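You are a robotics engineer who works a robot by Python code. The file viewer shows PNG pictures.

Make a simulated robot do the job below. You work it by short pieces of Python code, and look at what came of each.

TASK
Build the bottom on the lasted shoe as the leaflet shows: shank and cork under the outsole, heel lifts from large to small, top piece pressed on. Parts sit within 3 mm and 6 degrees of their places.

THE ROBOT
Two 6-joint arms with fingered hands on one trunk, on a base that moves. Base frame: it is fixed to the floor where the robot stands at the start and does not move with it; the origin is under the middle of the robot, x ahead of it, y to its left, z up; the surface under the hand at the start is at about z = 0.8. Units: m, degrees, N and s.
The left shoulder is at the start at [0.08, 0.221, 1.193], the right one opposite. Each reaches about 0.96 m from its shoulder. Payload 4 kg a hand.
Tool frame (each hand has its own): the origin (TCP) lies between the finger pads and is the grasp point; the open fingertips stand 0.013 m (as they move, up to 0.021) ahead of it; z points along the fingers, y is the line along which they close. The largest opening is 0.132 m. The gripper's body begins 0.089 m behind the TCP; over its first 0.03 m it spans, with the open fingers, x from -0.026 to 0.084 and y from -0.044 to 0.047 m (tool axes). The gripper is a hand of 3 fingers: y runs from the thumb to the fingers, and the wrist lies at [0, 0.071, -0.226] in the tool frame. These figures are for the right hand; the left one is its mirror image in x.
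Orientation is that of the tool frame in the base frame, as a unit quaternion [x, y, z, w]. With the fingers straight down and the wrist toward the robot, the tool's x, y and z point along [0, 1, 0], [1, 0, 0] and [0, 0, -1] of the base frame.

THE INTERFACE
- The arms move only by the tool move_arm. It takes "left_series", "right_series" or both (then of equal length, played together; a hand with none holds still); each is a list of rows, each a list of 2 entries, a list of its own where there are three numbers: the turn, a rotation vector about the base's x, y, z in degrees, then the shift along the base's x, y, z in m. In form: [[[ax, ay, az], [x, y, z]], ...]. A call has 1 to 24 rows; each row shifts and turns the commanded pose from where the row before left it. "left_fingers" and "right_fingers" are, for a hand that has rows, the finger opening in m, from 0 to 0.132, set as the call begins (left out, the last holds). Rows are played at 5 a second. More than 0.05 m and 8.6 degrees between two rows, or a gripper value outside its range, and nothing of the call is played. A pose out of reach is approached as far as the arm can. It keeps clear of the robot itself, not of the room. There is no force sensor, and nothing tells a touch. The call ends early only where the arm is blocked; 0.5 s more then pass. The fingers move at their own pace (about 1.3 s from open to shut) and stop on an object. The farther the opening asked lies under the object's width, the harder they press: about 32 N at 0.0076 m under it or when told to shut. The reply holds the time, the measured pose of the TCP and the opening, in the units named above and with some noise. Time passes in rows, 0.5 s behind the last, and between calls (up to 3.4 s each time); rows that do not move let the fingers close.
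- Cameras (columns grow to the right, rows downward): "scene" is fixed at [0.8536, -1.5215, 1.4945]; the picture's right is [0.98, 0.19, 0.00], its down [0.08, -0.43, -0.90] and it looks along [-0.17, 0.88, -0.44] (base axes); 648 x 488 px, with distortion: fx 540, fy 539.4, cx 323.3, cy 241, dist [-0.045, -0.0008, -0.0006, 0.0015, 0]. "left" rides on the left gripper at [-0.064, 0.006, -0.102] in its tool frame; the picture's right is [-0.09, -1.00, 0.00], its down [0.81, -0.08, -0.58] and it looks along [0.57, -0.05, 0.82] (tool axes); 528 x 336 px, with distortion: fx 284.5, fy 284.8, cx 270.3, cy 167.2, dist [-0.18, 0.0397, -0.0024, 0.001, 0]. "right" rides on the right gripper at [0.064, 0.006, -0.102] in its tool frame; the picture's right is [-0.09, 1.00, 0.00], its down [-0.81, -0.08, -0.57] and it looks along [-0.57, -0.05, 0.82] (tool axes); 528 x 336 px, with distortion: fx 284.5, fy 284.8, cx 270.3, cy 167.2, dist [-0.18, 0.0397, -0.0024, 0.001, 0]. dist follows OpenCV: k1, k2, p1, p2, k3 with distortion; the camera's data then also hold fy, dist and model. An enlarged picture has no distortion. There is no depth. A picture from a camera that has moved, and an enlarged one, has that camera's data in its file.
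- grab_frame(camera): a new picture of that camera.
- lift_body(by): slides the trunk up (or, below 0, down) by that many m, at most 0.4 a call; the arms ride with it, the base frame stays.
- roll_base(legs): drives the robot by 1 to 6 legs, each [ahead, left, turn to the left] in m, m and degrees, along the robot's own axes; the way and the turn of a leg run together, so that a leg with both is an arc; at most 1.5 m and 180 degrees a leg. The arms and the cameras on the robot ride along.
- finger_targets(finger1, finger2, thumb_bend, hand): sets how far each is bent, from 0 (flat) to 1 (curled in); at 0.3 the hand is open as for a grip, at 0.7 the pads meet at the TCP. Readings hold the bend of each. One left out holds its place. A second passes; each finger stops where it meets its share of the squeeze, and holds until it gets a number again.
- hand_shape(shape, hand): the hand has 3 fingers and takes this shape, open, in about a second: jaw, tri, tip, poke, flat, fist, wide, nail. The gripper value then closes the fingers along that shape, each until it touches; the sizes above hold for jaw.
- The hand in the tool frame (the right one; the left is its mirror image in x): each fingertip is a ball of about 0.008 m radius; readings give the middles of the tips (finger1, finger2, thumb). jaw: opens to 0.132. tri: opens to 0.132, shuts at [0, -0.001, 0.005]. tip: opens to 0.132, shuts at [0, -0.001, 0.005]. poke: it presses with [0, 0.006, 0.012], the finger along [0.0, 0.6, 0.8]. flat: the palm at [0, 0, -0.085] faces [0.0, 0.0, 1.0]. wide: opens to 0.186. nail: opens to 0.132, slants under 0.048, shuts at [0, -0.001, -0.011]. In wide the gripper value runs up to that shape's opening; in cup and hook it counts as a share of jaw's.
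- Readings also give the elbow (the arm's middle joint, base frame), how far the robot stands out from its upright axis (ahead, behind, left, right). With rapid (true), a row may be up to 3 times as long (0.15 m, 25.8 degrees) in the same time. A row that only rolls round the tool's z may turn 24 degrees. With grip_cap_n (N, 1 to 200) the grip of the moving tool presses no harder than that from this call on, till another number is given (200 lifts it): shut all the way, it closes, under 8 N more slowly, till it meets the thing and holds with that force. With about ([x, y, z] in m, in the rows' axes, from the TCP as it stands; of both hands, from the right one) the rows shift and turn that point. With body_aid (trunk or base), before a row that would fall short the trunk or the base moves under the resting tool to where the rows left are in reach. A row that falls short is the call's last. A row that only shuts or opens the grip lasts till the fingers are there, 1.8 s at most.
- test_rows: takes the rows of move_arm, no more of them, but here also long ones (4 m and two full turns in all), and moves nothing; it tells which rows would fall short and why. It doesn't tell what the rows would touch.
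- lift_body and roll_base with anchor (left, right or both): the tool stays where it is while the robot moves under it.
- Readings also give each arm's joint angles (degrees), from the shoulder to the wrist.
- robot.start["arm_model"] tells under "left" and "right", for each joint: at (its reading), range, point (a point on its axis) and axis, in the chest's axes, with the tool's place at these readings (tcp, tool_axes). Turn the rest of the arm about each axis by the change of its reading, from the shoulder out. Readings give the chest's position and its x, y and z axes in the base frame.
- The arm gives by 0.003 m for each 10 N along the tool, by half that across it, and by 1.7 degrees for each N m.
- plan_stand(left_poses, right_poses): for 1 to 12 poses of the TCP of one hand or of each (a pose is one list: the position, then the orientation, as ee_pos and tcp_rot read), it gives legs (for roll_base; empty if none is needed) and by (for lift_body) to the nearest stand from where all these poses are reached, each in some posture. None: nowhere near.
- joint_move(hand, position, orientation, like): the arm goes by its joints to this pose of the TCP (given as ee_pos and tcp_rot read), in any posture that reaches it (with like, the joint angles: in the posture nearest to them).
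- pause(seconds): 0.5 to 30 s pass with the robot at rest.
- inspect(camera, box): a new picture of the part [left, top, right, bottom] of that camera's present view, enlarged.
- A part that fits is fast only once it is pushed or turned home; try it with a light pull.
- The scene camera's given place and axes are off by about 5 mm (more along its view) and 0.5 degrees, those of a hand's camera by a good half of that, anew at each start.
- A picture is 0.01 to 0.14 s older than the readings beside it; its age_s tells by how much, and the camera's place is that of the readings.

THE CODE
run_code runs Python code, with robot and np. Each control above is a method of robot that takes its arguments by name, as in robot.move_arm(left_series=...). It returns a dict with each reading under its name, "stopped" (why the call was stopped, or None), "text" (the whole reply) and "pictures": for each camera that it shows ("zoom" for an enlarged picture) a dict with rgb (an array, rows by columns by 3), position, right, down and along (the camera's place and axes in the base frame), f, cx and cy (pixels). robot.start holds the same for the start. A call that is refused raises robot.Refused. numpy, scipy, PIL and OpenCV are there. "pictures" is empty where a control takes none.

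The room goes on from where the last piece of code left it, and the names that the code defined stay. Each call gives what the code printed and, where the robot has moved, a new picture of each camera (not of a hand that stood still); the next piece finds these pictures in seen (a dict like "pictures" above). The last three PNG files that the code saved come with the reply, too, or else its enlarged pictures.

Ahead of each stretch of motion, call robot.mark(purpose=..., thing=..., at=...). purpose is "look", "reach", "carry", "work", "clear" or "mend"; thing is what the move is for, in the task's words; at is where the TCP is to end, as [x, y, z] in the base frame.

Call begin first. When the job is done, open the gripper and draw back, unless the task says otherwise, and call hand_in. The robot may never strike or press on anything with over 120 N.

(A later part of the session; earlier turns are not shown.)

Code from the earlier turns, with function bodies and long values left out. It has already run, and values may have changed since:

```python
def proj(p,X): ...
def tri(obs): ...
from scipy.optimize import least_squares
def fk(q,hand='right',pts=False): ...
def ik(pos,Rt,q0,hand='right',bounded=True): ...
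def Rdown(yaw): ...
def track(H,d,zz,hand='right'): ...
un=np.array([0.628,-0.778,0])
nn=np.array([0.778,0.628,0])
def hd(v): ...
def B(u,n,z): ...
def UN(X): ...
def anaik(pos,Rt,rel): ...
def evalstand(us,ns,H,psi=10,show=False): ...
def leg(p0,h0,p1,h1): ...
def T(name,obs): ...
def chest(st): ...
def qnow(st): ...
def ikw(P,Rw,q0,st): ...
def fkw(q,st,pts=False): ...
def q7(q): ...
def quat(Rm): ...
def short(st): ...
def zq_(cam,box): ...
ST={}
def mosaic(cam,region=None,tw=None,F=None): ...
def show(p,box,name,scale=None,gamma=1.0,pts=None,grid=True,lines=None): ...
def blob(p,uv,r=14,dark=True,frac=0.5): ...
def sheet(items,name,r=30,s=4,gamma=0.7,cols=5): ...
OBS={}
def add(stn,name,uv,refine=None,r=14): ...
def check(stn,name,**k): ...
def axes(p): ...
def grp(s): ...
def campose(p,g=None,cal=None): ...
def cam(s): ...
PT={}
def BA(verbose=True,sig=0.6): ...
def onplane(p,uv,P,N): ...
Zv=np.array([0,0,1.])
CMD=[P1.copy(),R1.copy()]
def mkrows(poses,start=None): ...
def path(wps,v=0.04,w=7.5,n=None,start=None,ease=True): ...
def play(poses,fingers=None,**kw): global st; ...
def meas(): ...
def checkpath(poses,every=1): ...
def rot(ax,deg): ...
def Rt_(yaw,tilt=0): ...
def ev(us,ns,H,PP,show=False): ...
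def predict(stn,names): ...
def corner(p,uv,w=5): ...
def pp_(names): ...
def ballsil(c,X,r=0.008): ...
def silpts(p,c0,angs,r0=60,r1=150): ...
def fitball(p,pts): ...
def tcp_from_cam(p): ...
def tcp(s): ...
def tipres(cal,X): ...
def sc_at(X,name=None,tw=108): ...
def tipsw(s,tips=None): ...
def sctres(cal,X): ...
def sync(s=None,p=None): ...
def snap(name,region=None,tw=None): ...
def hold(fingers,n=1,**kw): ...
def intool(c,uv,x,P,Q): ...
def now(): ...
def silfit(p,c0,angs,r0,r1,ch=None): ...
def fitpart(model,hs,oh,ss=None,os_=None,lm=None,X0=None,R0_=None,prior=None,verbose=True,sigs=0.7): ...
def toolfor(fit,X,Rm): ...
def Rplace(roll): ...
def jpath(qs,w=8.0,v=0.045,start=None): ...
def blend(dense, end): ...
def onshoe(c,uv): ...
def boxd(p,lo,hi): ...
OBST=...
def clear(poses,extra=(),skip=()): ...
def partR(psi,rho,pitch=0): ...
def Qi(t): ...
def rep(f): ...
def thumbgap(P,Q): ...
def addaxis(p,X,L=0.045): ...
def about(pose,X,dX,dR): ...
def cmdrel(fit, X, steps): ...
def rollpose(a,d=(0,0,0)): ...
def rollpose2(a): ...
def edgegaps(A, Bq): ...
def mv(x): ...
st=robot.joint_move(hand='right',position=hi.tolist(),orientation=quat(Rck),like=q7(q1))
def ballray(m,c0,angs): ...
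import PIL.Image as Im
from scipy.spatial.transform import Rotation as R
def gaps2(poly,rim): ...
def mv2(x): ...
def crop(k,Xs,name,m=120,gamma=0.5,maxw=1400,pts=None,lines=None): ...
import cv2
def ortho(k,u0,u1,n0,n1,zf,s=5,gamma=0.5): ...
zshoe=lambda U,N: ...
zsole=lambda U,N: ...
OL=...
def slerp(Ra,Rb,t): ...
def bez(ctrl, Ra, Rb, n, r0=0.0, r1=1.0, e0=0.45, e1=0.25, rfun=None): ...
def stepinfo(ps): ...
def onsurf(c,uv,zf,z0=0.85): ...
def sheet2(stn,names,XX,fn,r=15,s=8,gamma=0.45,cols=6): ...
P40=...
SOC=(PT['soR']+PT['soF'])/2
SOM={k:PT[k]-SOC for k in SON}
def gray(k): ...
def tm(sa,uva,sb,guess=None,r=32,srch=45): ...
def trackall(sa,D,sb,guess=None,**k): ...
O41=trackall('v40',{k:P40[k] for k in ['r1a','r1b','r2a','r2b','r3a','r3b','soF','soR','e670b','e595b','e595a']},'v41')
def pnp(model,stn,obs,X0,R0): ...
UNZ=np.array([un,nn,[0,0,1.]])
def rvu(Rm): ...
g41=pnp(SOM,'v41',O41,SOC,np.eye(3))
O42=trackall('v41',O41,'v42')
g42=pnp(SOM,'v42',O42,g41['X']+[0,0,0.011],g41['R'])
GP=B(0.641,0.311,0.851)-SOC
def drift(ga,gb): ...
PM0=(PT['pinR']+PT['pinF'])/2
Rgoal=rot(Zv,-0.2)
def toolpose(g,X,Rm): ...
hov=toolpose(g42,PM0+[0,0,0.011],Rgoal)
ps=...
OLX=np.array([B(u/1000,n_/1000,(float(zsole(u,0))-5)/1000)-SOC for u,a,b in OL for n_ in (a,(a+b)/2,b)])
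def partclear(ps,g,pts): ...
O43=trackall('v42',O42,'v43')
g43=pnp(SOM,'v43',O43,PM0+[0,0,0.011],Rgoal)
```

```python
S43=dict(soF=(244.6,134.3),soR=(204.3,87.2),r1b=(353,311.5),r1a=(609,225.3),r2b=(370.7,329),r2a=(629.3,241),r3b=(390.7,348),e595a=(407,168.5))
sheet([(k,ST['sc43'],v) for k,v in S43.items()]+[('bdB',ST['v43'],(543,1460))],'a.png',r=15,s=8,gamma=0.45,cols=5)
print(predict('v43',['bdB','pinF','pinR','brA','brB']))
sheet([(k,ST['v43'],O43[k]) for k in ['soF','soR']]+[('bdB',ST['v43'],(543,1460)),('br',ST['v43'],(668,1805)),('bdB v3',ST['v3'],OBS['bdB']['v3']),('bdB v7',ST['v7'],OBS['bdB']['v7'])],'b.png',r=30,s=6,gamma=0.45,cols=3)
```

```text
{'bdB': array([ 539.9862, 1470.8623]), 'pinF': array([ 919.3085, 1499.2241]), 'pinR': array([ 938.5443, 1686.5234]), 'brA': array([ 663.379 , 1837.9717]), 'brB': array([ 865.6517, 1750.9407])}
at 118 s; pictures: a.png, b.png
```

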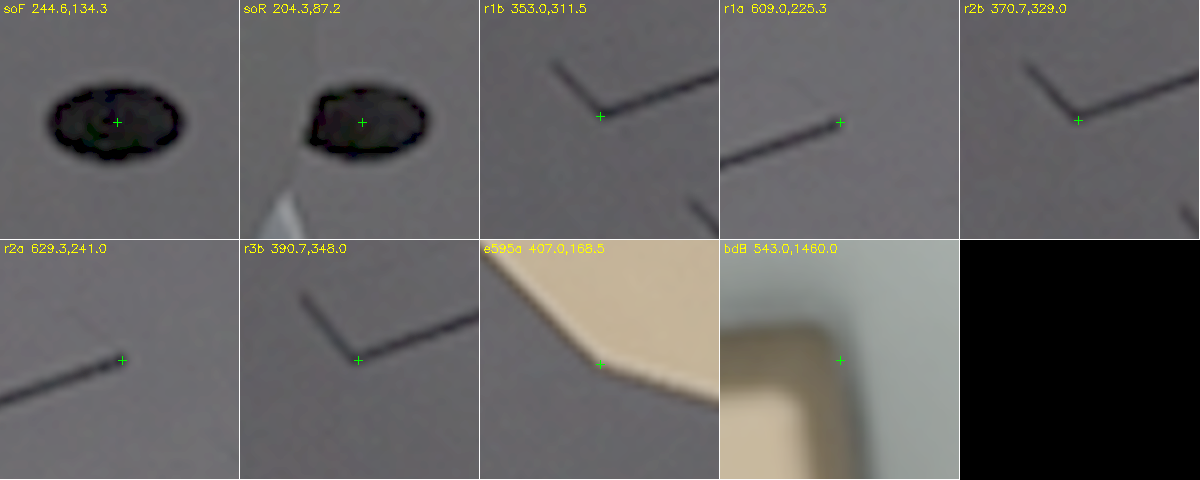

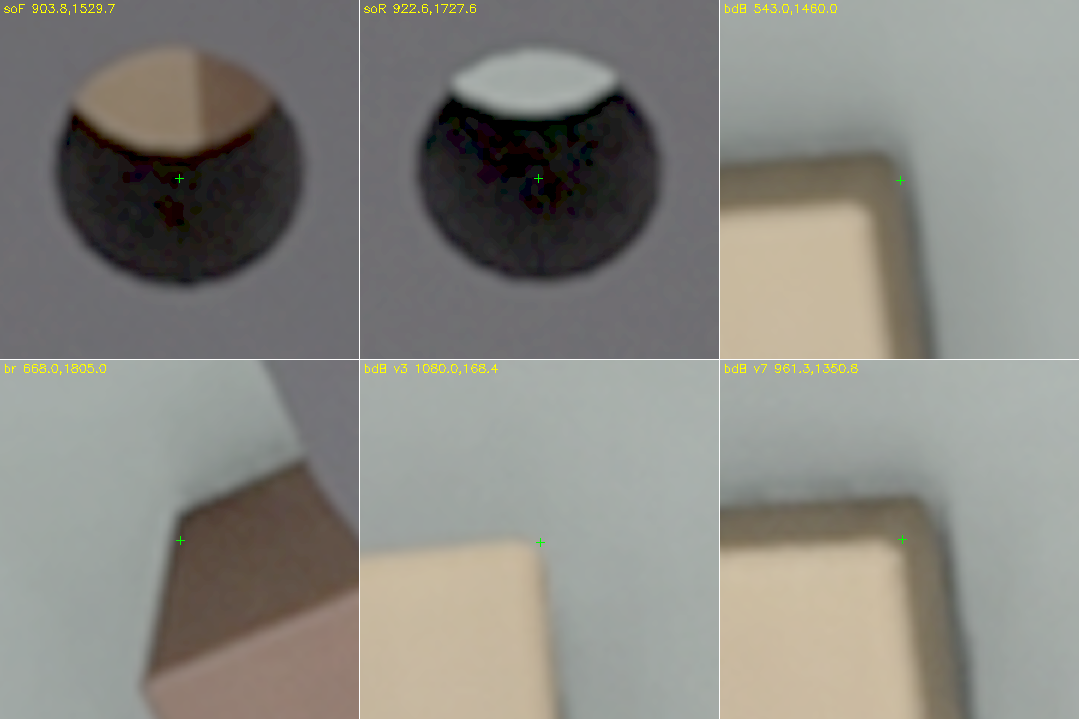

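```python
def holefit(stn,uv,rx,ry=None,angs=None,out=1.45,verbose=False):
    # rim of a hole in a uniform face: walk inward from the face, half-way colour change; fit an ellipse
    im=cv2.GaussianBlur(ST[stn]['rgb'].astype(np.float32),(0,0),0.7);ry=ry or rx;c0=np.array(uv,float)
    angs=np.radians(np.arange(0,360,6)) if angs is None else np.radians(angs)
    for it in range(2):
        pts_=[]
        for a in angs:
            d=np.array([rx*np.cos(a),ry*np.sin(a)]);L=np.linalg.norm(d);t=np.arange(out*L,0.55*L,-0.2)
            xy=c0+t[:,None]*d/L
            v=cv2.remap(im,xy[:,:1].astype(np.float32),xy[:,1:].astype(np.float32),cv2.INTER_LINEAR)[:,0]
            bg=np.median(v[:max(3,int(0.12*L/0.2))],0);e=np.linalg.norm(v-bg,axis=1)
            i0=np.argmax(e>max(7,0.25*e.max()))
            pk=e[i0:i0+18].max();i=np.argmax(e>0.5*pk)
            if i>0 and pk>7: pts_.append(xy[i-1]+(xy[i]-xy[i-1])*(0.5*pk-e[i-1])/(e[i]-e[i-1]))
        pts_=np.array(pts_)
        def f(x):
            q=pts_-x[:2];s=np.sqrt((q[:,0]/x[2])**2+(q[:,1]/x[3])**2+2*x[4]*q[:,0]*q[:,1]/x[2]/x[3])
            return np.r_[(s-1)*min(rx,ry),0.3*x[4],0.05*(x[2]-rx),0.05*(x[3]-ry)]
        r=least_squares(f,[*c0,rx,ry,0],loss='cauchy',f_scale=0.4);c0=r.x[:2]
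    if verbose: print(stn,np.round(r.x,2),len(pts_),np.round(np.median(np.abs(r.fun)),2))
    return c0
for s_,O in (('v40',P40),('v41',O41),('v42',O42),('v43',O43)):
    for k in ('soF','soR'):
        q=holefit(s_,O[k],20.3,19.5,verbose=True);print('   was',np.round(O[k],1));O[k]=q
S43['soF']=holefit('sc43',S43['soF'],8.5,4.8,verbose=True)
S43['soR']=holefit('sc43',S43['soR'],8.4,4.7,angs=np.arange(-120,121,6),verbose=True)
S43['r2b']=(370.7,328.7)
lm=dict(bdB=(538,1463.5),brA=(661.8,1829))
f43=fitpart(SOM,'v43',O43,'sc43',S43,lm,g43['X'],g43['R'])
def holerep(f,M,a='soR',b='soF'):
    for h,p_ in ((a,'pinR'),(b,'pinF')): print(h,'- pin',np.round(UNZ@(f['X']+f['R']@M[h]-PT[p_])*1000,2))
holerep(f43,SOM);print('rot',rvu(f43['R']))
f43b=fitpart(SOM,'v43',O43,'sc43',S43,{},g43['X'],g43['R'],verbose=False);holerep(f43b,SOM);print('rot',rvu(f43b['R']))
```

```text
v40 [1744.87 1632.52   20.88   19.75   -0.02] 60 0.05
   was [1745.  1632.5]
v40 [1762.74 1829.76   20.51   18.85   -0.02] 60 0.08
   was [1762.7 1829.7]
code128:17: RuntimeWarning: invalid value encountered in sqrt
  q=pts_-x[:2];s=np.sqrt((q[:,0]/x[2])**2+(q[:,1]/x[3])**2+2*x[4]*q[:,0]*q[:,1]/x[2]/x[3])
v41 [ 906.71 1532.13   20.97   19.79   -0.01] 60 0.04
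   was [ 906.9 1532.2]
v41 [ 925.93 1729.79   20.57   19.06   -0.01] 60 0.05
   was [ 925.9 1729.9]
v42 [ 905.88 1531.71   21.01   19.87   -0.01] 60 0.04
   was [ 906.1 1532.3]
v42 [ 925.16 1729.37   20.57   19.3    -0.02] 60 0.05
   was [ 925.2 1730.5]
v43 [ 903.79 1528.05   20.91   19.93   -0.02] 60 0.06
   was [ 903.8 1529.7]
v43 [ 922.79 1725.92   20.53   19.35   -0.02] 60 0.08
   was [ 922.6 1727.6]
sc43 [244.41 134.35   8.75   5.14   0.02] 60 0.02
sc43 [204.42  87.28   8.42   5.04   0.03] 41 0.03
part [840.79  77.   991.09] +- [0.09 0.37 0.31] rot(roll u,pitch n,yaw) [-0.15  0.02 51.1 ] +- [0.07 0.09 0.05]
tcp [ 928.69   75.82 1018.46] corr [-1.43  0.57  1.08] [ 0.06 -0.02 -0.  ] res {'hr1a': [-0.0, 0.1], 'hr1b': [0.1, -0.1], 'hr2a': [-0.2, 0.1], 'hr2b': [0.1, -0.0], 'hr3a': [-0.4, 0.3], 'hsoF': [0.4, 0.3], 'hsoR': [0.4, 0.4], 'he670b': [0.5, 0.4], 'he595b': [-0.3, -1.1], 'he595a': [-0.1, 0.1], 'lbdB': [0.3, -0.3], 'lbrA': [-0.5, 0.2], 'ssoF': [0.3, -0.2], 'ssoR': [0.2, -0.0], 'sr1b': [0.4, -0.2], 'sr1a': [0.0, 0.2], 'sr2b': [-0.2, -0.1], 'sr2a': [0.2, -0.0], 'sr3b': [-0.6, 0.2], 'se595a': [0.2, 0.4]}
soR - pin [ 0.51  1.33 10.42]
soF - pin [ 0.57  1.14 10.51]
rot [-0.14 -0.05 -0.45]
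soR - pin [ 0.48  1.27 10.39]
soF - pin [ 0.54  1.1  10.48]
rot [-0.16 -0.04 -0.42]
at 118 s; pictures: none, as the robot has not moved
```

```python
def D(u,n_,z): return (u*un+n_*nn+np.array([0,0,z]))/1000
dR=rot(Zv,0.25)@rot(un,0.14)
p1=about(CMD,f43['X'],D(-0.62,-1.23,-2.0),dR)
ps=[p1,[p1[0]+D(0,0,-3.3),p1[1]],[p1[0]+D(0,0,-5.8),p1[1]]]
play(ps)
snap('v44',(130,0,430,336)); sc_at(B(0.895,0.076,0.99),'sc44')
O44=trackall('v43',O43,'v44')
for k in ('soF','soR'): O44[k]=holefit('v44',O44[k],20.7,19.5,verbose=True)
S44=trackall('sc43',S43,'sc44',guess={k:np.array(v)+[-4,23] for k,v in S43.items()},r=12,srch=12)
sheet([(k,ST['v44'],O44[k]) for k in ['soF','soR']]+[(k,ST['sc44'],S44[k]) for k in ['soF','soR']],'a.png',r=30,s=9,gamma=0.5,cols=2)
```

```text
t 119.6 stopped None UN [0.9273 0.0753 1.0118] rot [ 0.2792 -0.3827 -0.8807] yaw 217.66 grip 0.0673 q [ 71.9  20.2  96.4  23.4 -75.6 110.4] H 1.4329
   tips [[0.0118, 0.0427, 0.0058], [-0.0124, 0.0388, 0.0052], [-0.0001, -0.043, 0.0034]] [0.49, 0.51, 0.49] | 
   meas-cmd mm(u,n,z) [-0.68  1.19  0.82] deg [-0.3  -0.12  0.03]
v44 (1889, 1763, 3) tcp [ 929.3479   74.9686 1010.7004] cmd [ 927.9704   74.0656 1010.9843]
r1a [302.7 363.2] 0.96 | r1b [1212.7  260.4] 0.98 | r2a [277.  248.5] 0.98 | r2b [1208.7  140.3] 0.98 | r3a [258.8 133.1] 0.98 | soF [ 904.  1527.4] 0.97 | soR [ 922.9 1725.8] 1.0 | e670b [1344.2  350.1] 1.0 | e595b [1147.1 1204.8] 1.0 | e595a [ 606.9 1248. ] 1.0 | 
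v44 [ 903.83 1527.97   20.93   19.83   -0.02] 60 0.04
v44 [ 922.85 1725.74   20.52   19.39   -0.02] 60 0.08
soF [238.3 158. ] 1.0 | soR [200.1 110.7] 0.92 | r1b [350.2 337.8] 0.97 | r1a [603.9 250. ] 0.99 | r2b [368.2 355.1] 0.98 | r2a [623.9 265.8] 0.98 | r3b [388.3 374.4] 0.95 | e595a [400.9 191.9] 1.0 |
at 120 s; pictures: scene, right, a.png
```

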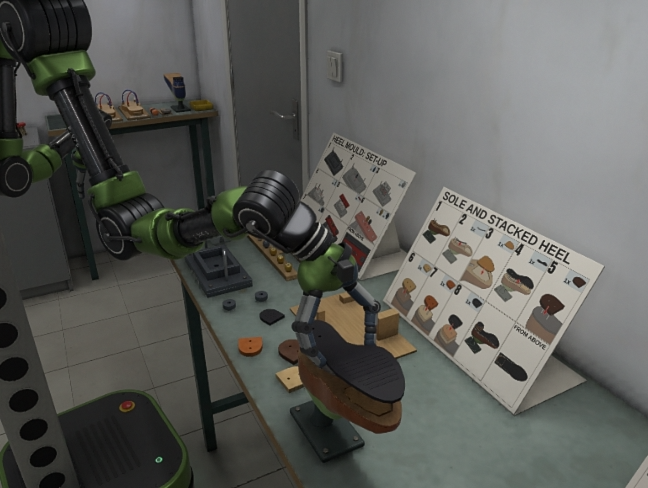

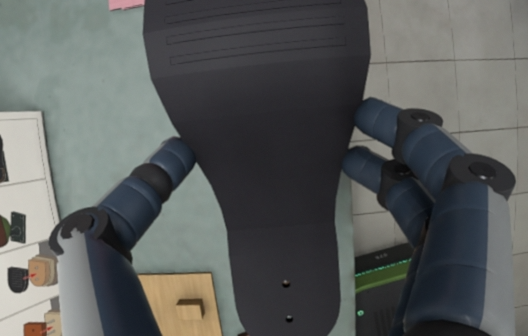

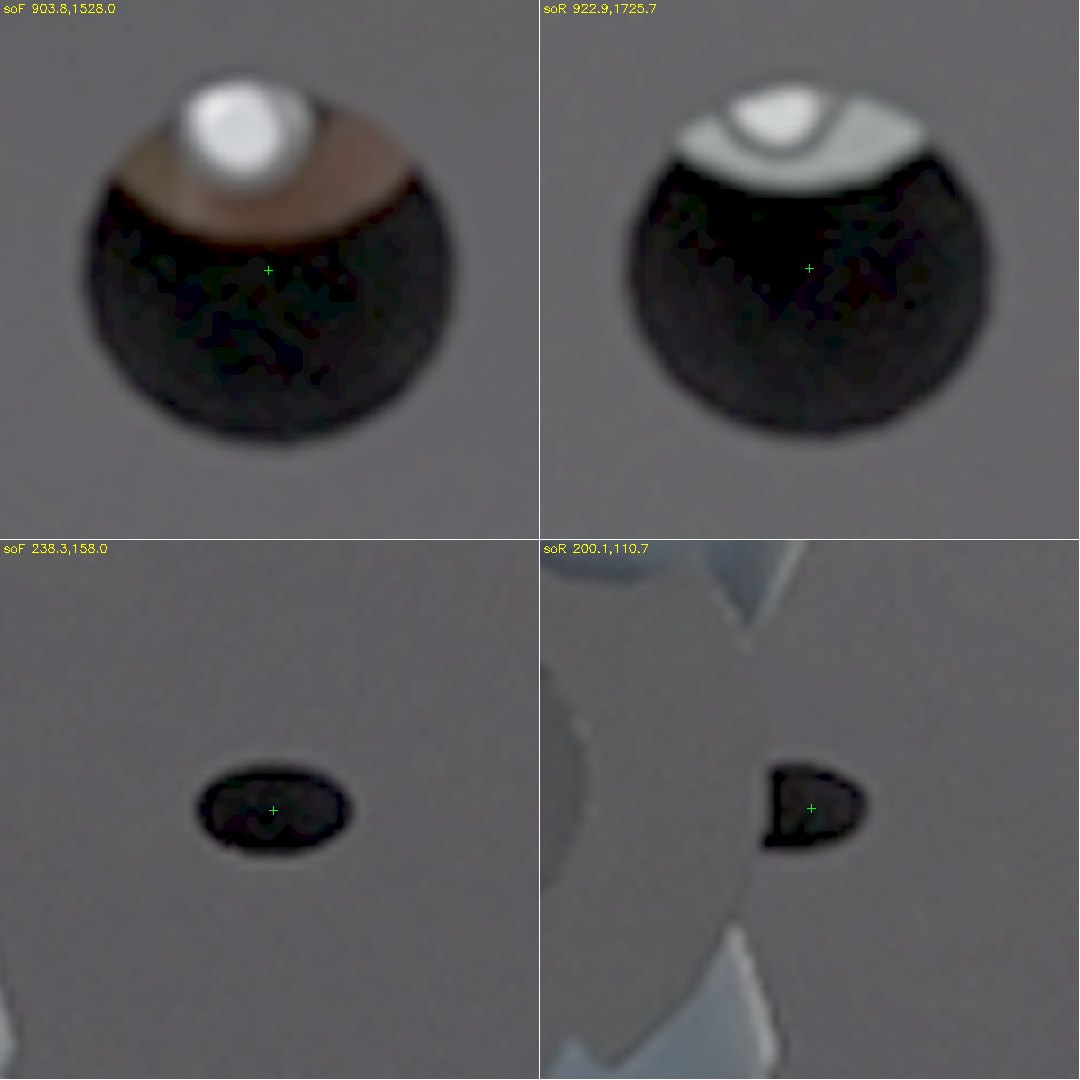

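```python
S44['soF']=holefit('sc44',S44['soF'],8.7,5.1,verbose=True);del S44['soR']
lm=dict(pinF=(900.7,1512.9),pinR=(919.4,1708.0))
f44=fitpart(SOM,'v44',O44,'sc44',S44,lm,f43['X']+D(-0.6,-1.2,-7.8),f43['R'])
holerep(f44,SOM);print('rot',rvu(f44['R']))
f44b=fitpart(SOM,'v44',O44,'sc44',S44,{},f44['X'],f44['R'],verbose=False);holerep(f44b,SOM);print('rot',rvu(f44b['R']))
c=cam('v44');print('hole dia', 2*20.93/c['f']*((f44['X']+f44['R']@SOM['soF']-c['position'])@c['along'])*1000)
# pin lean: tips against bases, from the scene picture and the shank's hole
for k in ['s2H','shH']: print(k, np.round(UN(PT[k])*1000,1) if k in PT else None)
cs=cam('sc34')
show(ST['sc34'],(80,100,180,320),'a.png',scale=5,gamma=0.7,pts=proj(cs,np.array([PT[p_]-[0,0,dz] for p_ in ('pinR','pinF') for dz in (0,0.003,0.01,0.02,0.03,0.0425)])))
```

```text
sc44 [238.38 157.97   8.77   5.22   0.  ] 60 0.02
part [840.06  75.44 983.5 ] +- [0.11 0.18 0.24] rot(roll u,pitch n,yaw) [-0.19  0.07 51.61] +- [0.07 0.1  0.06]
tcp [ 927.97   75.05 1010.83] corr [-0.8   1.12  0.13] [-0.01 -0.02 -0.02] res {'hr1a': [0.0, 0.1], 'hr1b': [0.1, -0.1], 'hr2a': [-0.1, 0.2], 'hr2b': [0.1, -0.1], 'hr3a': [-0.2, 0.3], 'hsoF': [0.3, 0.1], 'hsoR': [0.2, 0.3], 'he670b': [0.6, 0.5], 'he595b': [-0.2, -0.5], 'he595a': [-0.1, -0.2], 'lpinF': [-0.1, 0.2], 'lpinR': [-0.4, -0.3], 'ssoF': [0.3, -0.2], 'sr1b': [0.6, -0.1], 'sr1a': [-0.1, 0.1], 'sr2b': [-0.2, -0.1], 'sr2a': [0.5, -0.2], 'sr3b': [-0.5, 0.3], 'se595a': [0.1, 0.3]}
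soR - pin [-0.22 -0.34  2.83]
soF - pin [-0.16 -0.31  2.9 ]
rot [-0.2  -0.01  0.06]
soR - pin [ 0.22 -0.68  3.24]
soF - pin [ 0.28 -0.65  3.31]
rot [-0.22 -0.02  0.08]
hole dia 4.665877010462461
s2H [523.7 214.1 819.6]
shH [523.5 207.4 819.3]
at 120 s; pictures: a.png
```

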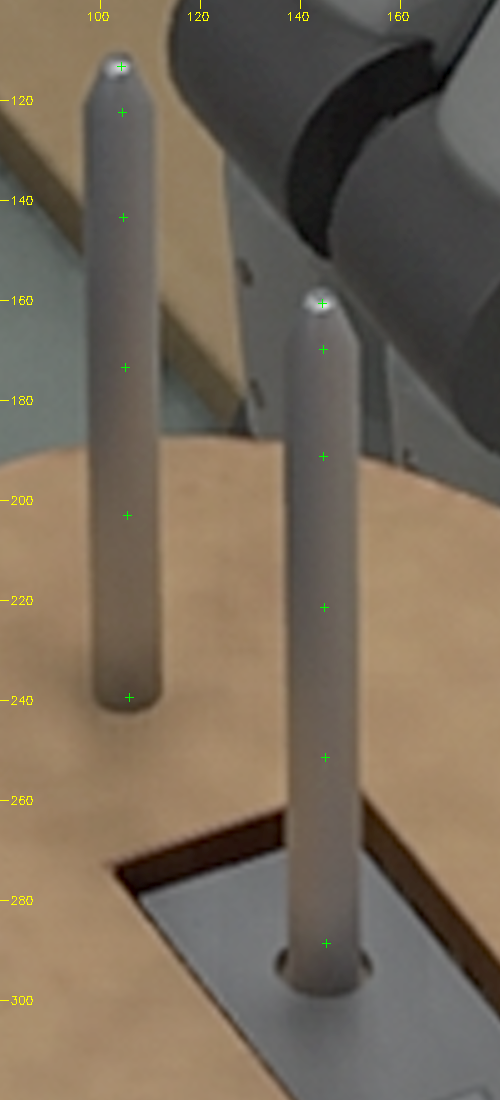

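```python
p1=about(CMD,f44['X'],D(0.12,0.33,-0.8),rot(Zv,-0.1)@rot(un,0.1))
ps=[p1]+[[p1[0]+D(0,0,-dz),p1[1]] for dz in (3,7,12,17)]
play(ps)
snap('v45',(130,0,430,336)); sc_at(B(0.895,0.076,0.99),'sc45')
O45=trackall('v44',O44,'v45')
g45=pnp(SOM,'v45',{k:v for k,v in O45.items() if not k.startswith('so')},f44['X']+D(0,0,-17.8),f44['R'])
g44=pnp(SOM,'v44',{k:v for k,v in O44.items() if not k.startswith('so')},f44['X'],f44['R'])
drift(g44,g45)
cs=cam('sc45')
sheet([(k,ST['v45'],O45[k]) for k in ['soF','soR']]+[(k,ST['sc45'],proj(cs,f44['X']+D(0,0,-17.8)+f44['R']@SOM[k])[0]) for k in ['soF','soR']],'a.png',r=30,s=9,gamma=0.5,cols=2)
show(ST['sc45'],(0,0,648,488),'b.png',scale=2,gamma=0.6)
```

```text
t 121.0 stopped None UN [0.9281 0.0746 0.9961] rot [ 0.2866 -0.3759 -0.8812] yaw 217.71 grip 0.064 q [ 72.2  19.3  94.7  24.3 -73.  109.2] H 1.4329
   tips [[0.012, 0.0395, 0.0053], [-0.0124, 0.0388, 0.0052], [0.0001, -0.0415, 0.0045]] [0.5, 0.52, 0.5] | 
   meas-cmd mm(u,n,z) [0.06 0.37 2.92] deg [ 0.22 -0.07  0.18]
v45 (1889, 1763, 3) tcp [928.6879  74.2549 994.7525] cmd [928.0877  74.1941 993.1819]
r1a [346. 345.] 0.56 | r1b [1185.9  220.8] 0.93 | r2a [321.1 207.6] 0.95 | r2b [1176.5  119.5] 0.86 | r3a [304. 148.] 0.6 | soF [ 949. 1494.] 0.24 | soR [ 965.9 1707.2] 0.45 | e670b [1309.  314.] 0.99 | e595b [1163.1 1210.5] 1.0 | e595a [ 590. 1262.] 1.0 | 
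grip point moved (u,n,z mm) [ 3.28 -0.53 -2.59] holes [ 0.69 -1.21 12.32] rot [0.45 8.96 0.48]
at 121 s; pictures: scene, right, a.png, b.png
```

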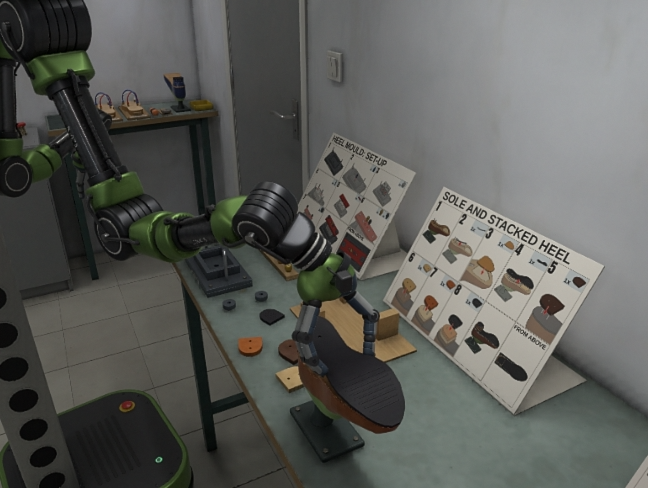

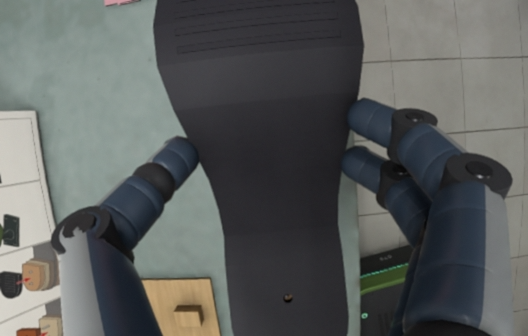

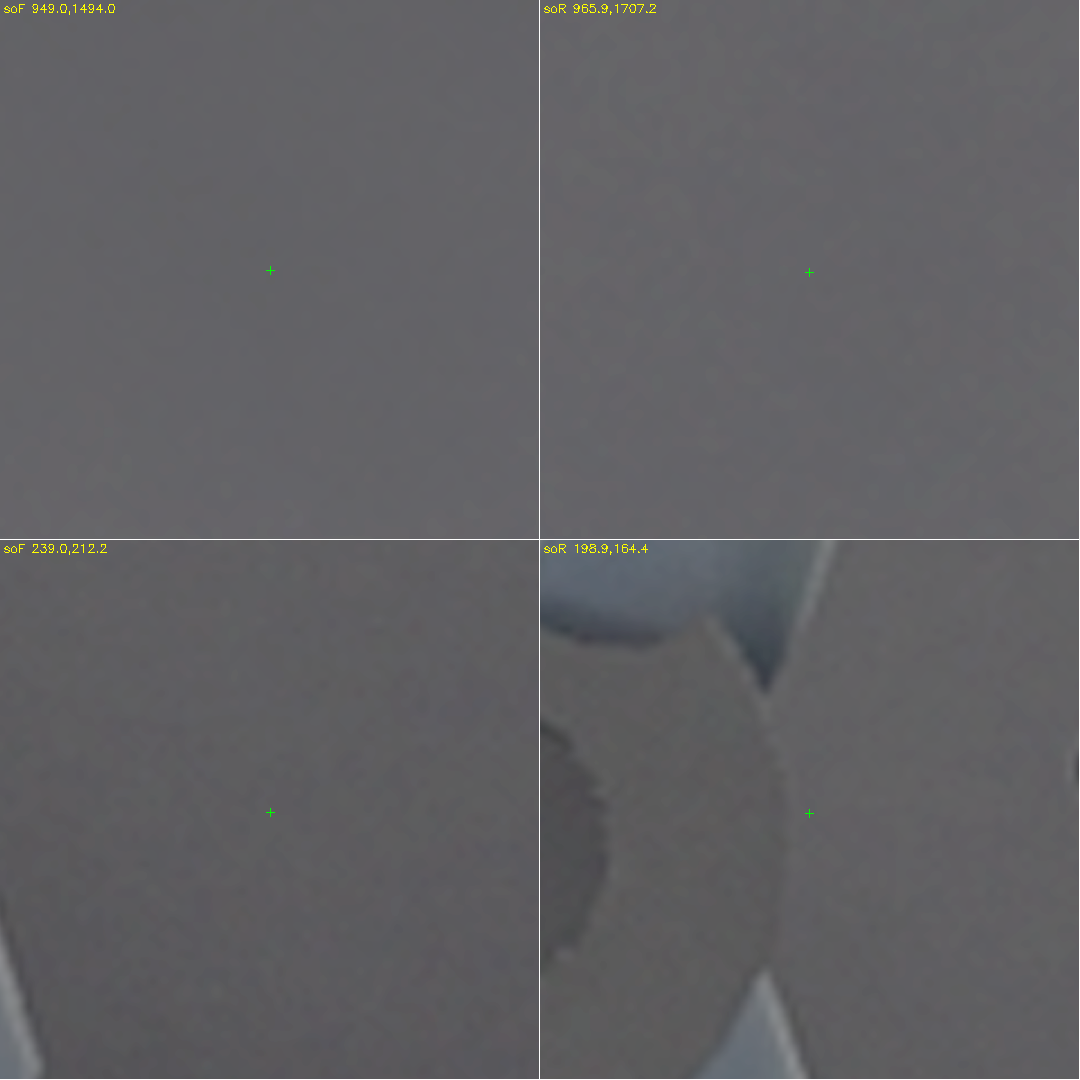

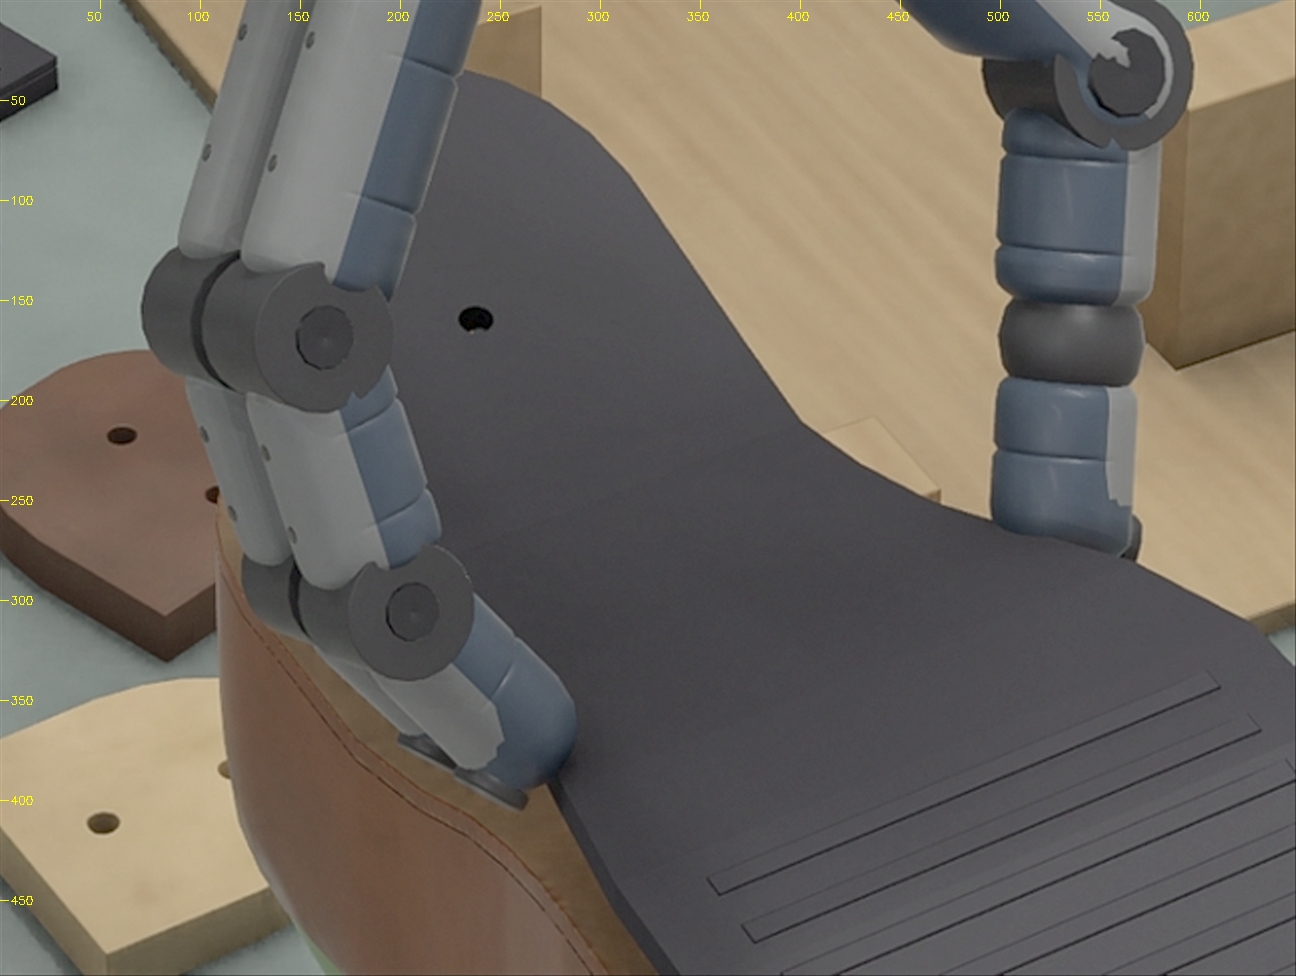

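```python
Im.fromarray((255*(ST['v45']['rgb']/255.)**0.6).astype(np.uint8)).resize((ST['v45']['rgb'].shape[1]*2//3,ST['v45']['rgb'].shape[0]*2//3),Im.LANCZOS).save('a.png')
sc_at(B(1.0,0.076,0.985),'sc45b')
show(ST['sc45b'],(0,0,648,488),'b.png',scale=2,gamma=0.6)
sheet([('F',ST['v45'],(915,1603)),('F',ST['sc45'],(238,160))],'c.png',r=32,s=10,gamma=0.45,cols=2)
```

```text
at 121 s; pictures: a.png, b.png, c.png
```

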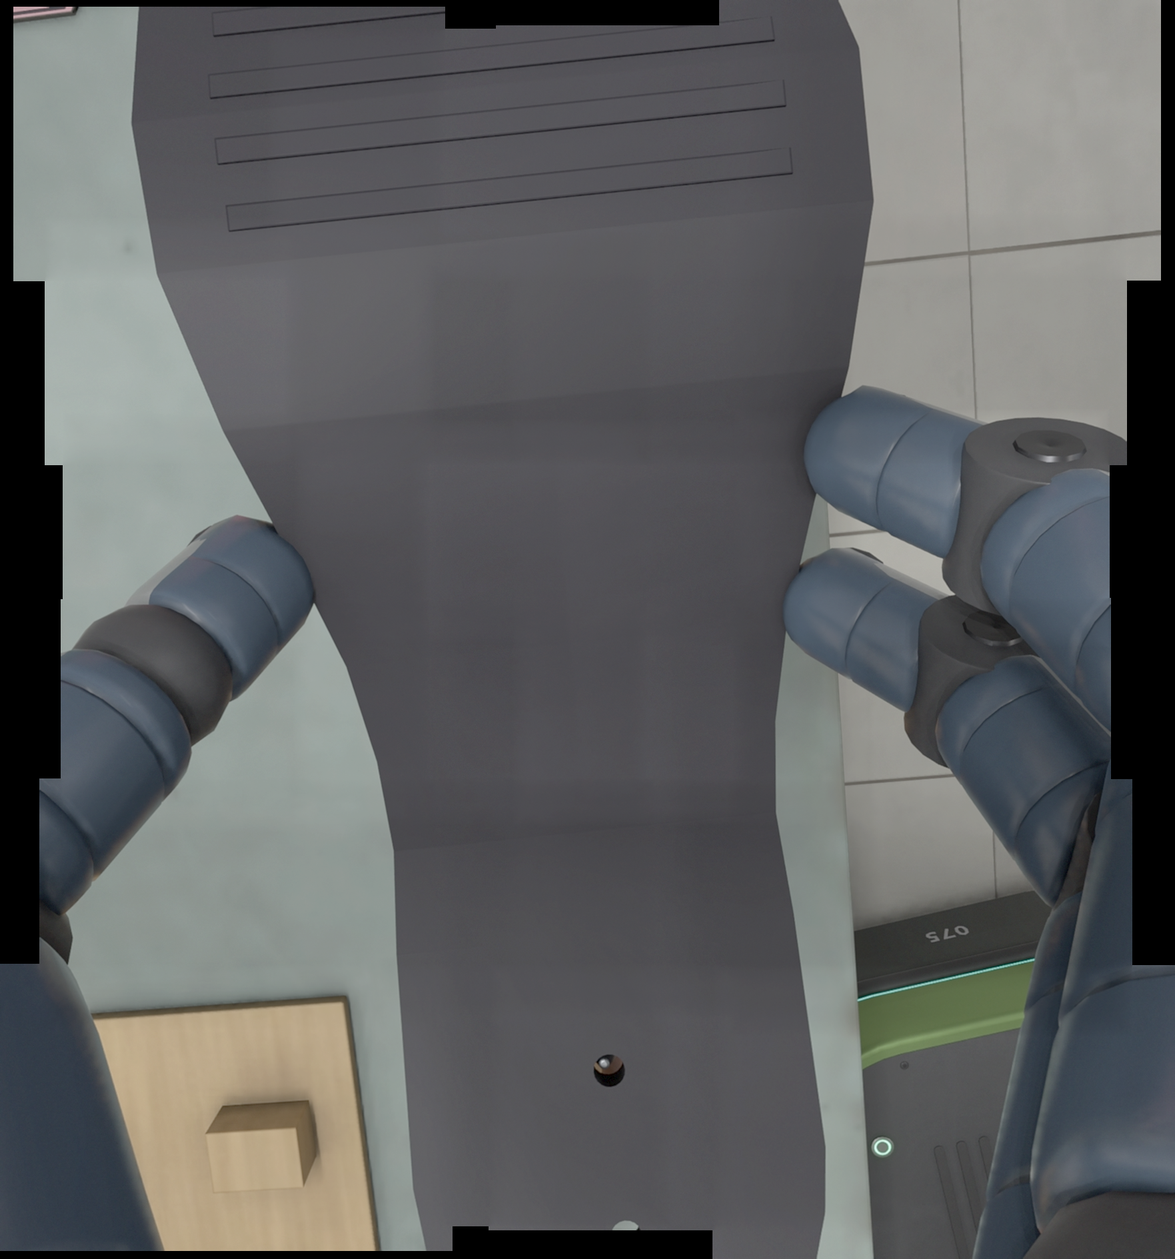

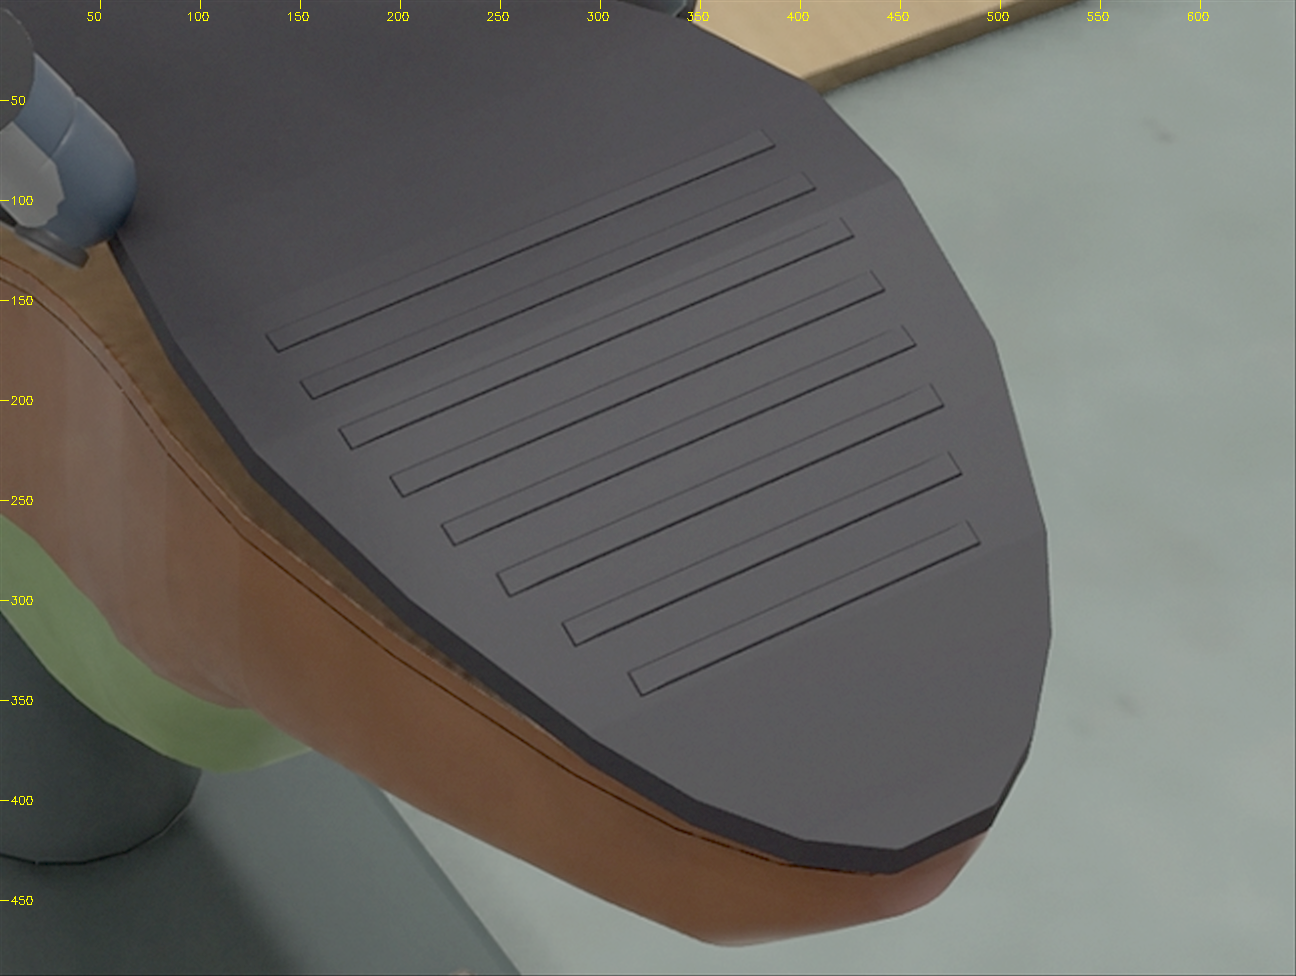

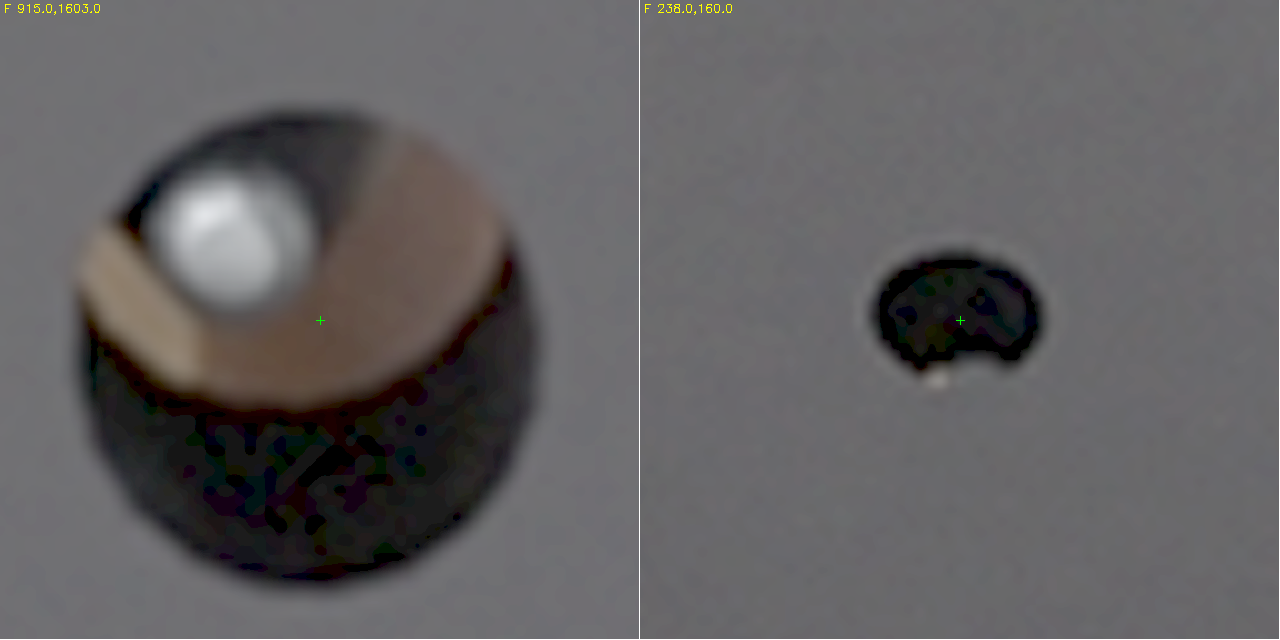

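```python
O45=dict(r1a=(339,309),r1b=(1186,221),r2a=(323,209),r2b=(1176.5,119.5),r3a=(313,113),e670b=(1310,301),e670a=(236,411),e595b=(1163.1,1218),e595a=(591,1277),e689a=(198,185),e689b=(1288,71))
O45['soF']=holefit('v45',(914,1606),23.2,24.3,verbose=True)
S45=dict(soF=(237.8,159.9),r1b=(360,446.8),r1a=(610.5,343.5),r2b=(377.5,470.8),r2a=(630.5,365),e595a=(400.5,211))
sheet([(k,ST['v45'],v) for k,v in O45.items()],'a.png',gamma=0.45,cols=6)
sheet([(k,ST['sc45'],v) for k,v in S45.items()],'b.png',r=15,s=8,gamma=0.45,cols=6)
lm=dict(pinF=(906.3,1595))
f45=fitpart(SOM,'v45',O45,'sc45',S45,lm,f44['X']+D(0,0,1),rot(nn,11)@f44['R'])
holerep(f45,SOM);print('rot',rvu(f45['R']))
```

```text
v45 [ 913.75 1605.91   23.38   24.34   -0.01] 60 0.07
part [841.08  74.68 986.03] +- [0.11 0.22 0.26] rot(roll u,pitch n,yaw) [ 7.84  9.7  51.97] +- [0.09 0.1  0.06]
tcp [927.9   75.03 995.  ] corr [0.1  1.1  0.24] [-0.02 -0.04 -0.04] res {'hr1a': [-0.1, 0.2], 'hr1b': [-1.1, 0.4], 'hr2a': [-0.7, -0.3], 'hr2b': [-1.2, 0.8], 'hr3a': [-0.1, -0.3], 'he670b': [0.7, -0.3], 'he670a': [0.1, 1.3], 'he595b': [0.9, 1.1], 'he595a': [0.7, -0.9], 'he689a': [-0.3, -2.2], 'he689b': [0.8, 0.9], 'hsoF': [0.6, -0.0], 'lpinF': [-0.8, -0.4], 'ssoF': [0.3, -0.2], 'sr1b': [0.1, 0.2], 'sr1a': [-0.1, -0.0], 'sr2b': [-0.0, -0.1], 'sr2a': [0.3, 0.1], 'se595a': [0.2, 0.3]}
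soR - pin [ 1.04 -1.27  7.8 ]
soF - pin [ 0.62 -0.9   3.  ]
rot [ 2.84 11.71  0.62]
at 121 s; pictures: a.png, b.png
```

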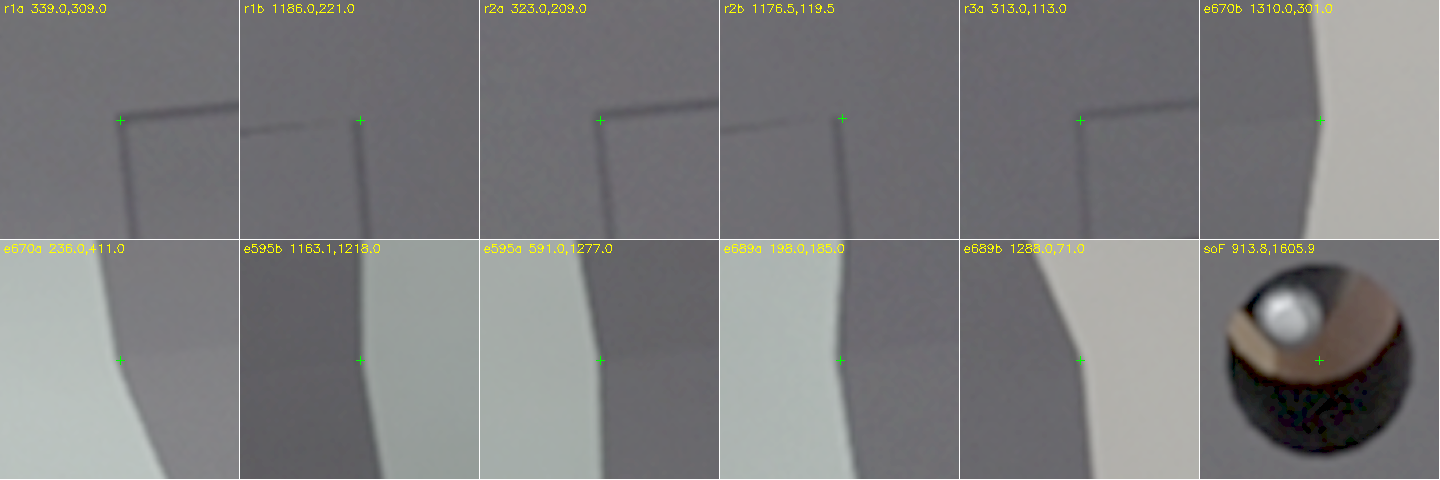

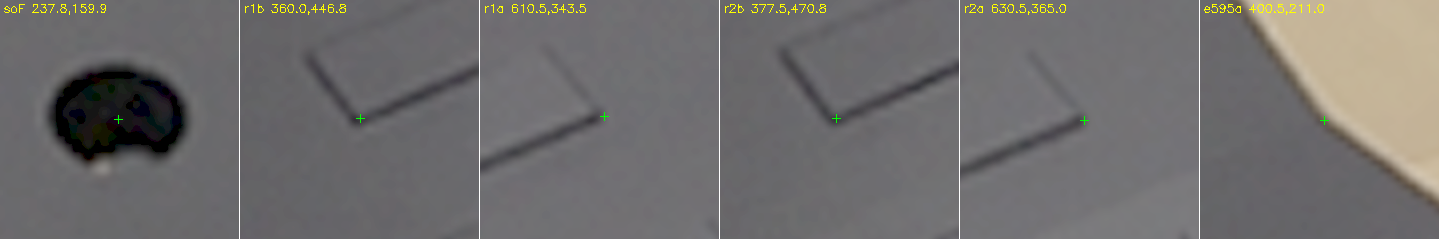

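```python
def tipsin(f,s=None):
    s=s or st
    print(short(s)) if False else None
    for nm,t in (('f1',(0.012,0.0395,0.0053)),('f2',(-0.0124,0.0388,0.0052)),('th',(0.0001,-0.0415,0.004))):
        W=f['P']+f['Q']@np.array(t);L=UN(SOC+f['R'].T@(W-f['X']))*1000
        print(nm,np.round(L,1),'above top face',round(L[2]-float(zsole(L[0]+2,0))+0.4,1),'edge n',np.interp(L[0],OL[:,0],OL[:,1 if nm!='th' else 2]).round(1))
tipsin(f44);tipsin(f45)
# underside against the shoe
for u_ in (653,670,689,713,736,745,753,759):
    out=[]
    for n_ in (np.interp(u_,OL[:,0],OL[:,1])+2,np.interp(u_,OL[:,0],OL[:,2])-2):
        W=UN(f45['X']+f45['R']@(B(u_/1000,n_/1000,(float(zsole(u_,0))-0.4-4.2)/1000)-SOC))*1000
        out.append((np.round(W,1).tolist(),round(W[2]-float(zshoe(W[0],0)),1)))
    print(u_,out)
# thickness of the outsole from the see-through lens of the holes
c=cam('v43')
for k,lens in (('soF',17.7),('soR',12.3)):
    X=f43['X']+f43['R']@SOM[k];d=proj(c,X-[0,0,0.004])[0]-proj(c,X)[0];print(k,'shift for 4 mm',d,'thickness',4*(39.5-lens)/np.linalg.norm(d))
```

```text
f1 [647.1 271.7 855.6] above top face -1.6 edge n 273.7
f2 [625.5 272.7 844.2] above top face -1.4 edge n 279.4
th [637.7 352.8 850.3] above top face -1.9 edge n 345.6
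f1 [641.3 272.6 858.8] above top face 4.7 edge n 275.3
f2 [622.5 273.2 843.2] above top face -0.8 edge n 280.1
th [634.3 353.5 848.3] above top face -2.1 edge n 344.7
653 [([950.7, 37.1, 990.3], np.float64(18.2)), ([950.3, 111.1, 994.0], np.float64(22.1))]
670 [([968.3, 34.4, 991.4], np.float64(15.3)), ([967.8, 116.4, 995.5], np.float64(19.5))]
689 [([987.3, 34.2, 989.7], np.float64(12.0)), ([986.9, 117.9, 993.9], np.float64(16.2))]
713 [([1010.7, 40.1, 984.5], np.float64(8.1)), ([1010.3, 115.5, 988.3], np.float64(11.8))]
736 [([1032.4, 51.1, 977.0], np.float64(4.2)), ([1032.1, 108.0, 979.9], np.float64(7.0))]
745 [([1040.8, 57.3, 973.5], np.float64(2.8)), ([1040.6, 102.3, 975.8], np.float64(5.0))]
753 [([1048.2, 68.5, 970.5], np.float64(1.6)), ([1048.0, 95.0, 971.8], np.float64(2.9))]
759 [([1053.7, 77.7, 968.3], np.float64(0.7)), ([1053.6, 86.2, 968.7], np.float64(1.1))]
soF shift for 4 mm [ -1.1871 -19.5024] thickness 4.4629771509277845
soR shift for 4 mm [ -1.632  -24.0374] thickness 4.515885995980074
at 121 s; pictures: none, as the robot has not moved
```

```python
robot.mark(purpose="mend",thing="outsole",at=[float(x) for x in np.round(B(0.866,0.075,0.985),4)])
play([[CMD[0]+D(0,0,1.9),CMD[1]]])
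hold(0.083)
snap('v46',(130,0,430,336)); sc_at(B(0.895,0.076,0.99),'sc46')
Im.fromarray((255*(ST['v46']['rgb']/255.)**0.6).astype(np.uint8)).resize((ST['v46']['rgb'].shape[1]*2//3,ST['v46']['rgb'].shape[0]*2//3),Im.LANCZOS).save('a.png')
show(ST['sc46'],(0,0,648,488),'b.png',scale=2,gamma=0.6)
sheet([('F',ST['v46'],(915,1603)),('F',ST['sc46'],(238,160))],'c.png',r=40,s=8,gamma=0.45,cols=2)
```

```text
t 121.4 stopped None UN [0.9281 0.0745 0.996 ] rot [ 0.2866 -0.3759 -0.8812] yaw 217.71 grip 0.0633 q [ 72.2  19.3  94.8  24.3 -73.  109.3] H 1.4329
   tips [[0.012, 0.0395, 0.0053], [-0.0125, 0.0384, 0.005], [0.0003, -0.0407, 0.0043]] [0.51, 0.52, 0.5] | 
   meas-cmd mm(u,n,z) [-0.    0.29  0.92] deg [ 0.22 -0.07  0.18]
t 122.6 stopped None UN [0.9276 0.0745 0.9957] rot [ 0.2828 -0.3756 -0.8826] yaw 217.81 grip 0.0814 q [ 72.2  19.3  94.7  24.4 -73.2 109.3] H 1.4329
   tips [[0.0126, 0.0489, 0.0054], [-0.0114, 0.0496, 0.0055], [0.0004, -0.0503, 0.0042]] [0.45, 0.45, 0.45] | 
   meas-cmd mm(u,n,z) [-0.5   0.31  0.62] deg [-0.01  0.1   0.27]
v46 (1889, 1763, 3) tcp [928.0042  75.273  994.6034] cmd [928.0877  74.1941 995.0819]
at 123 s; pictures: scene, right, a.png, b.png, c.png
```

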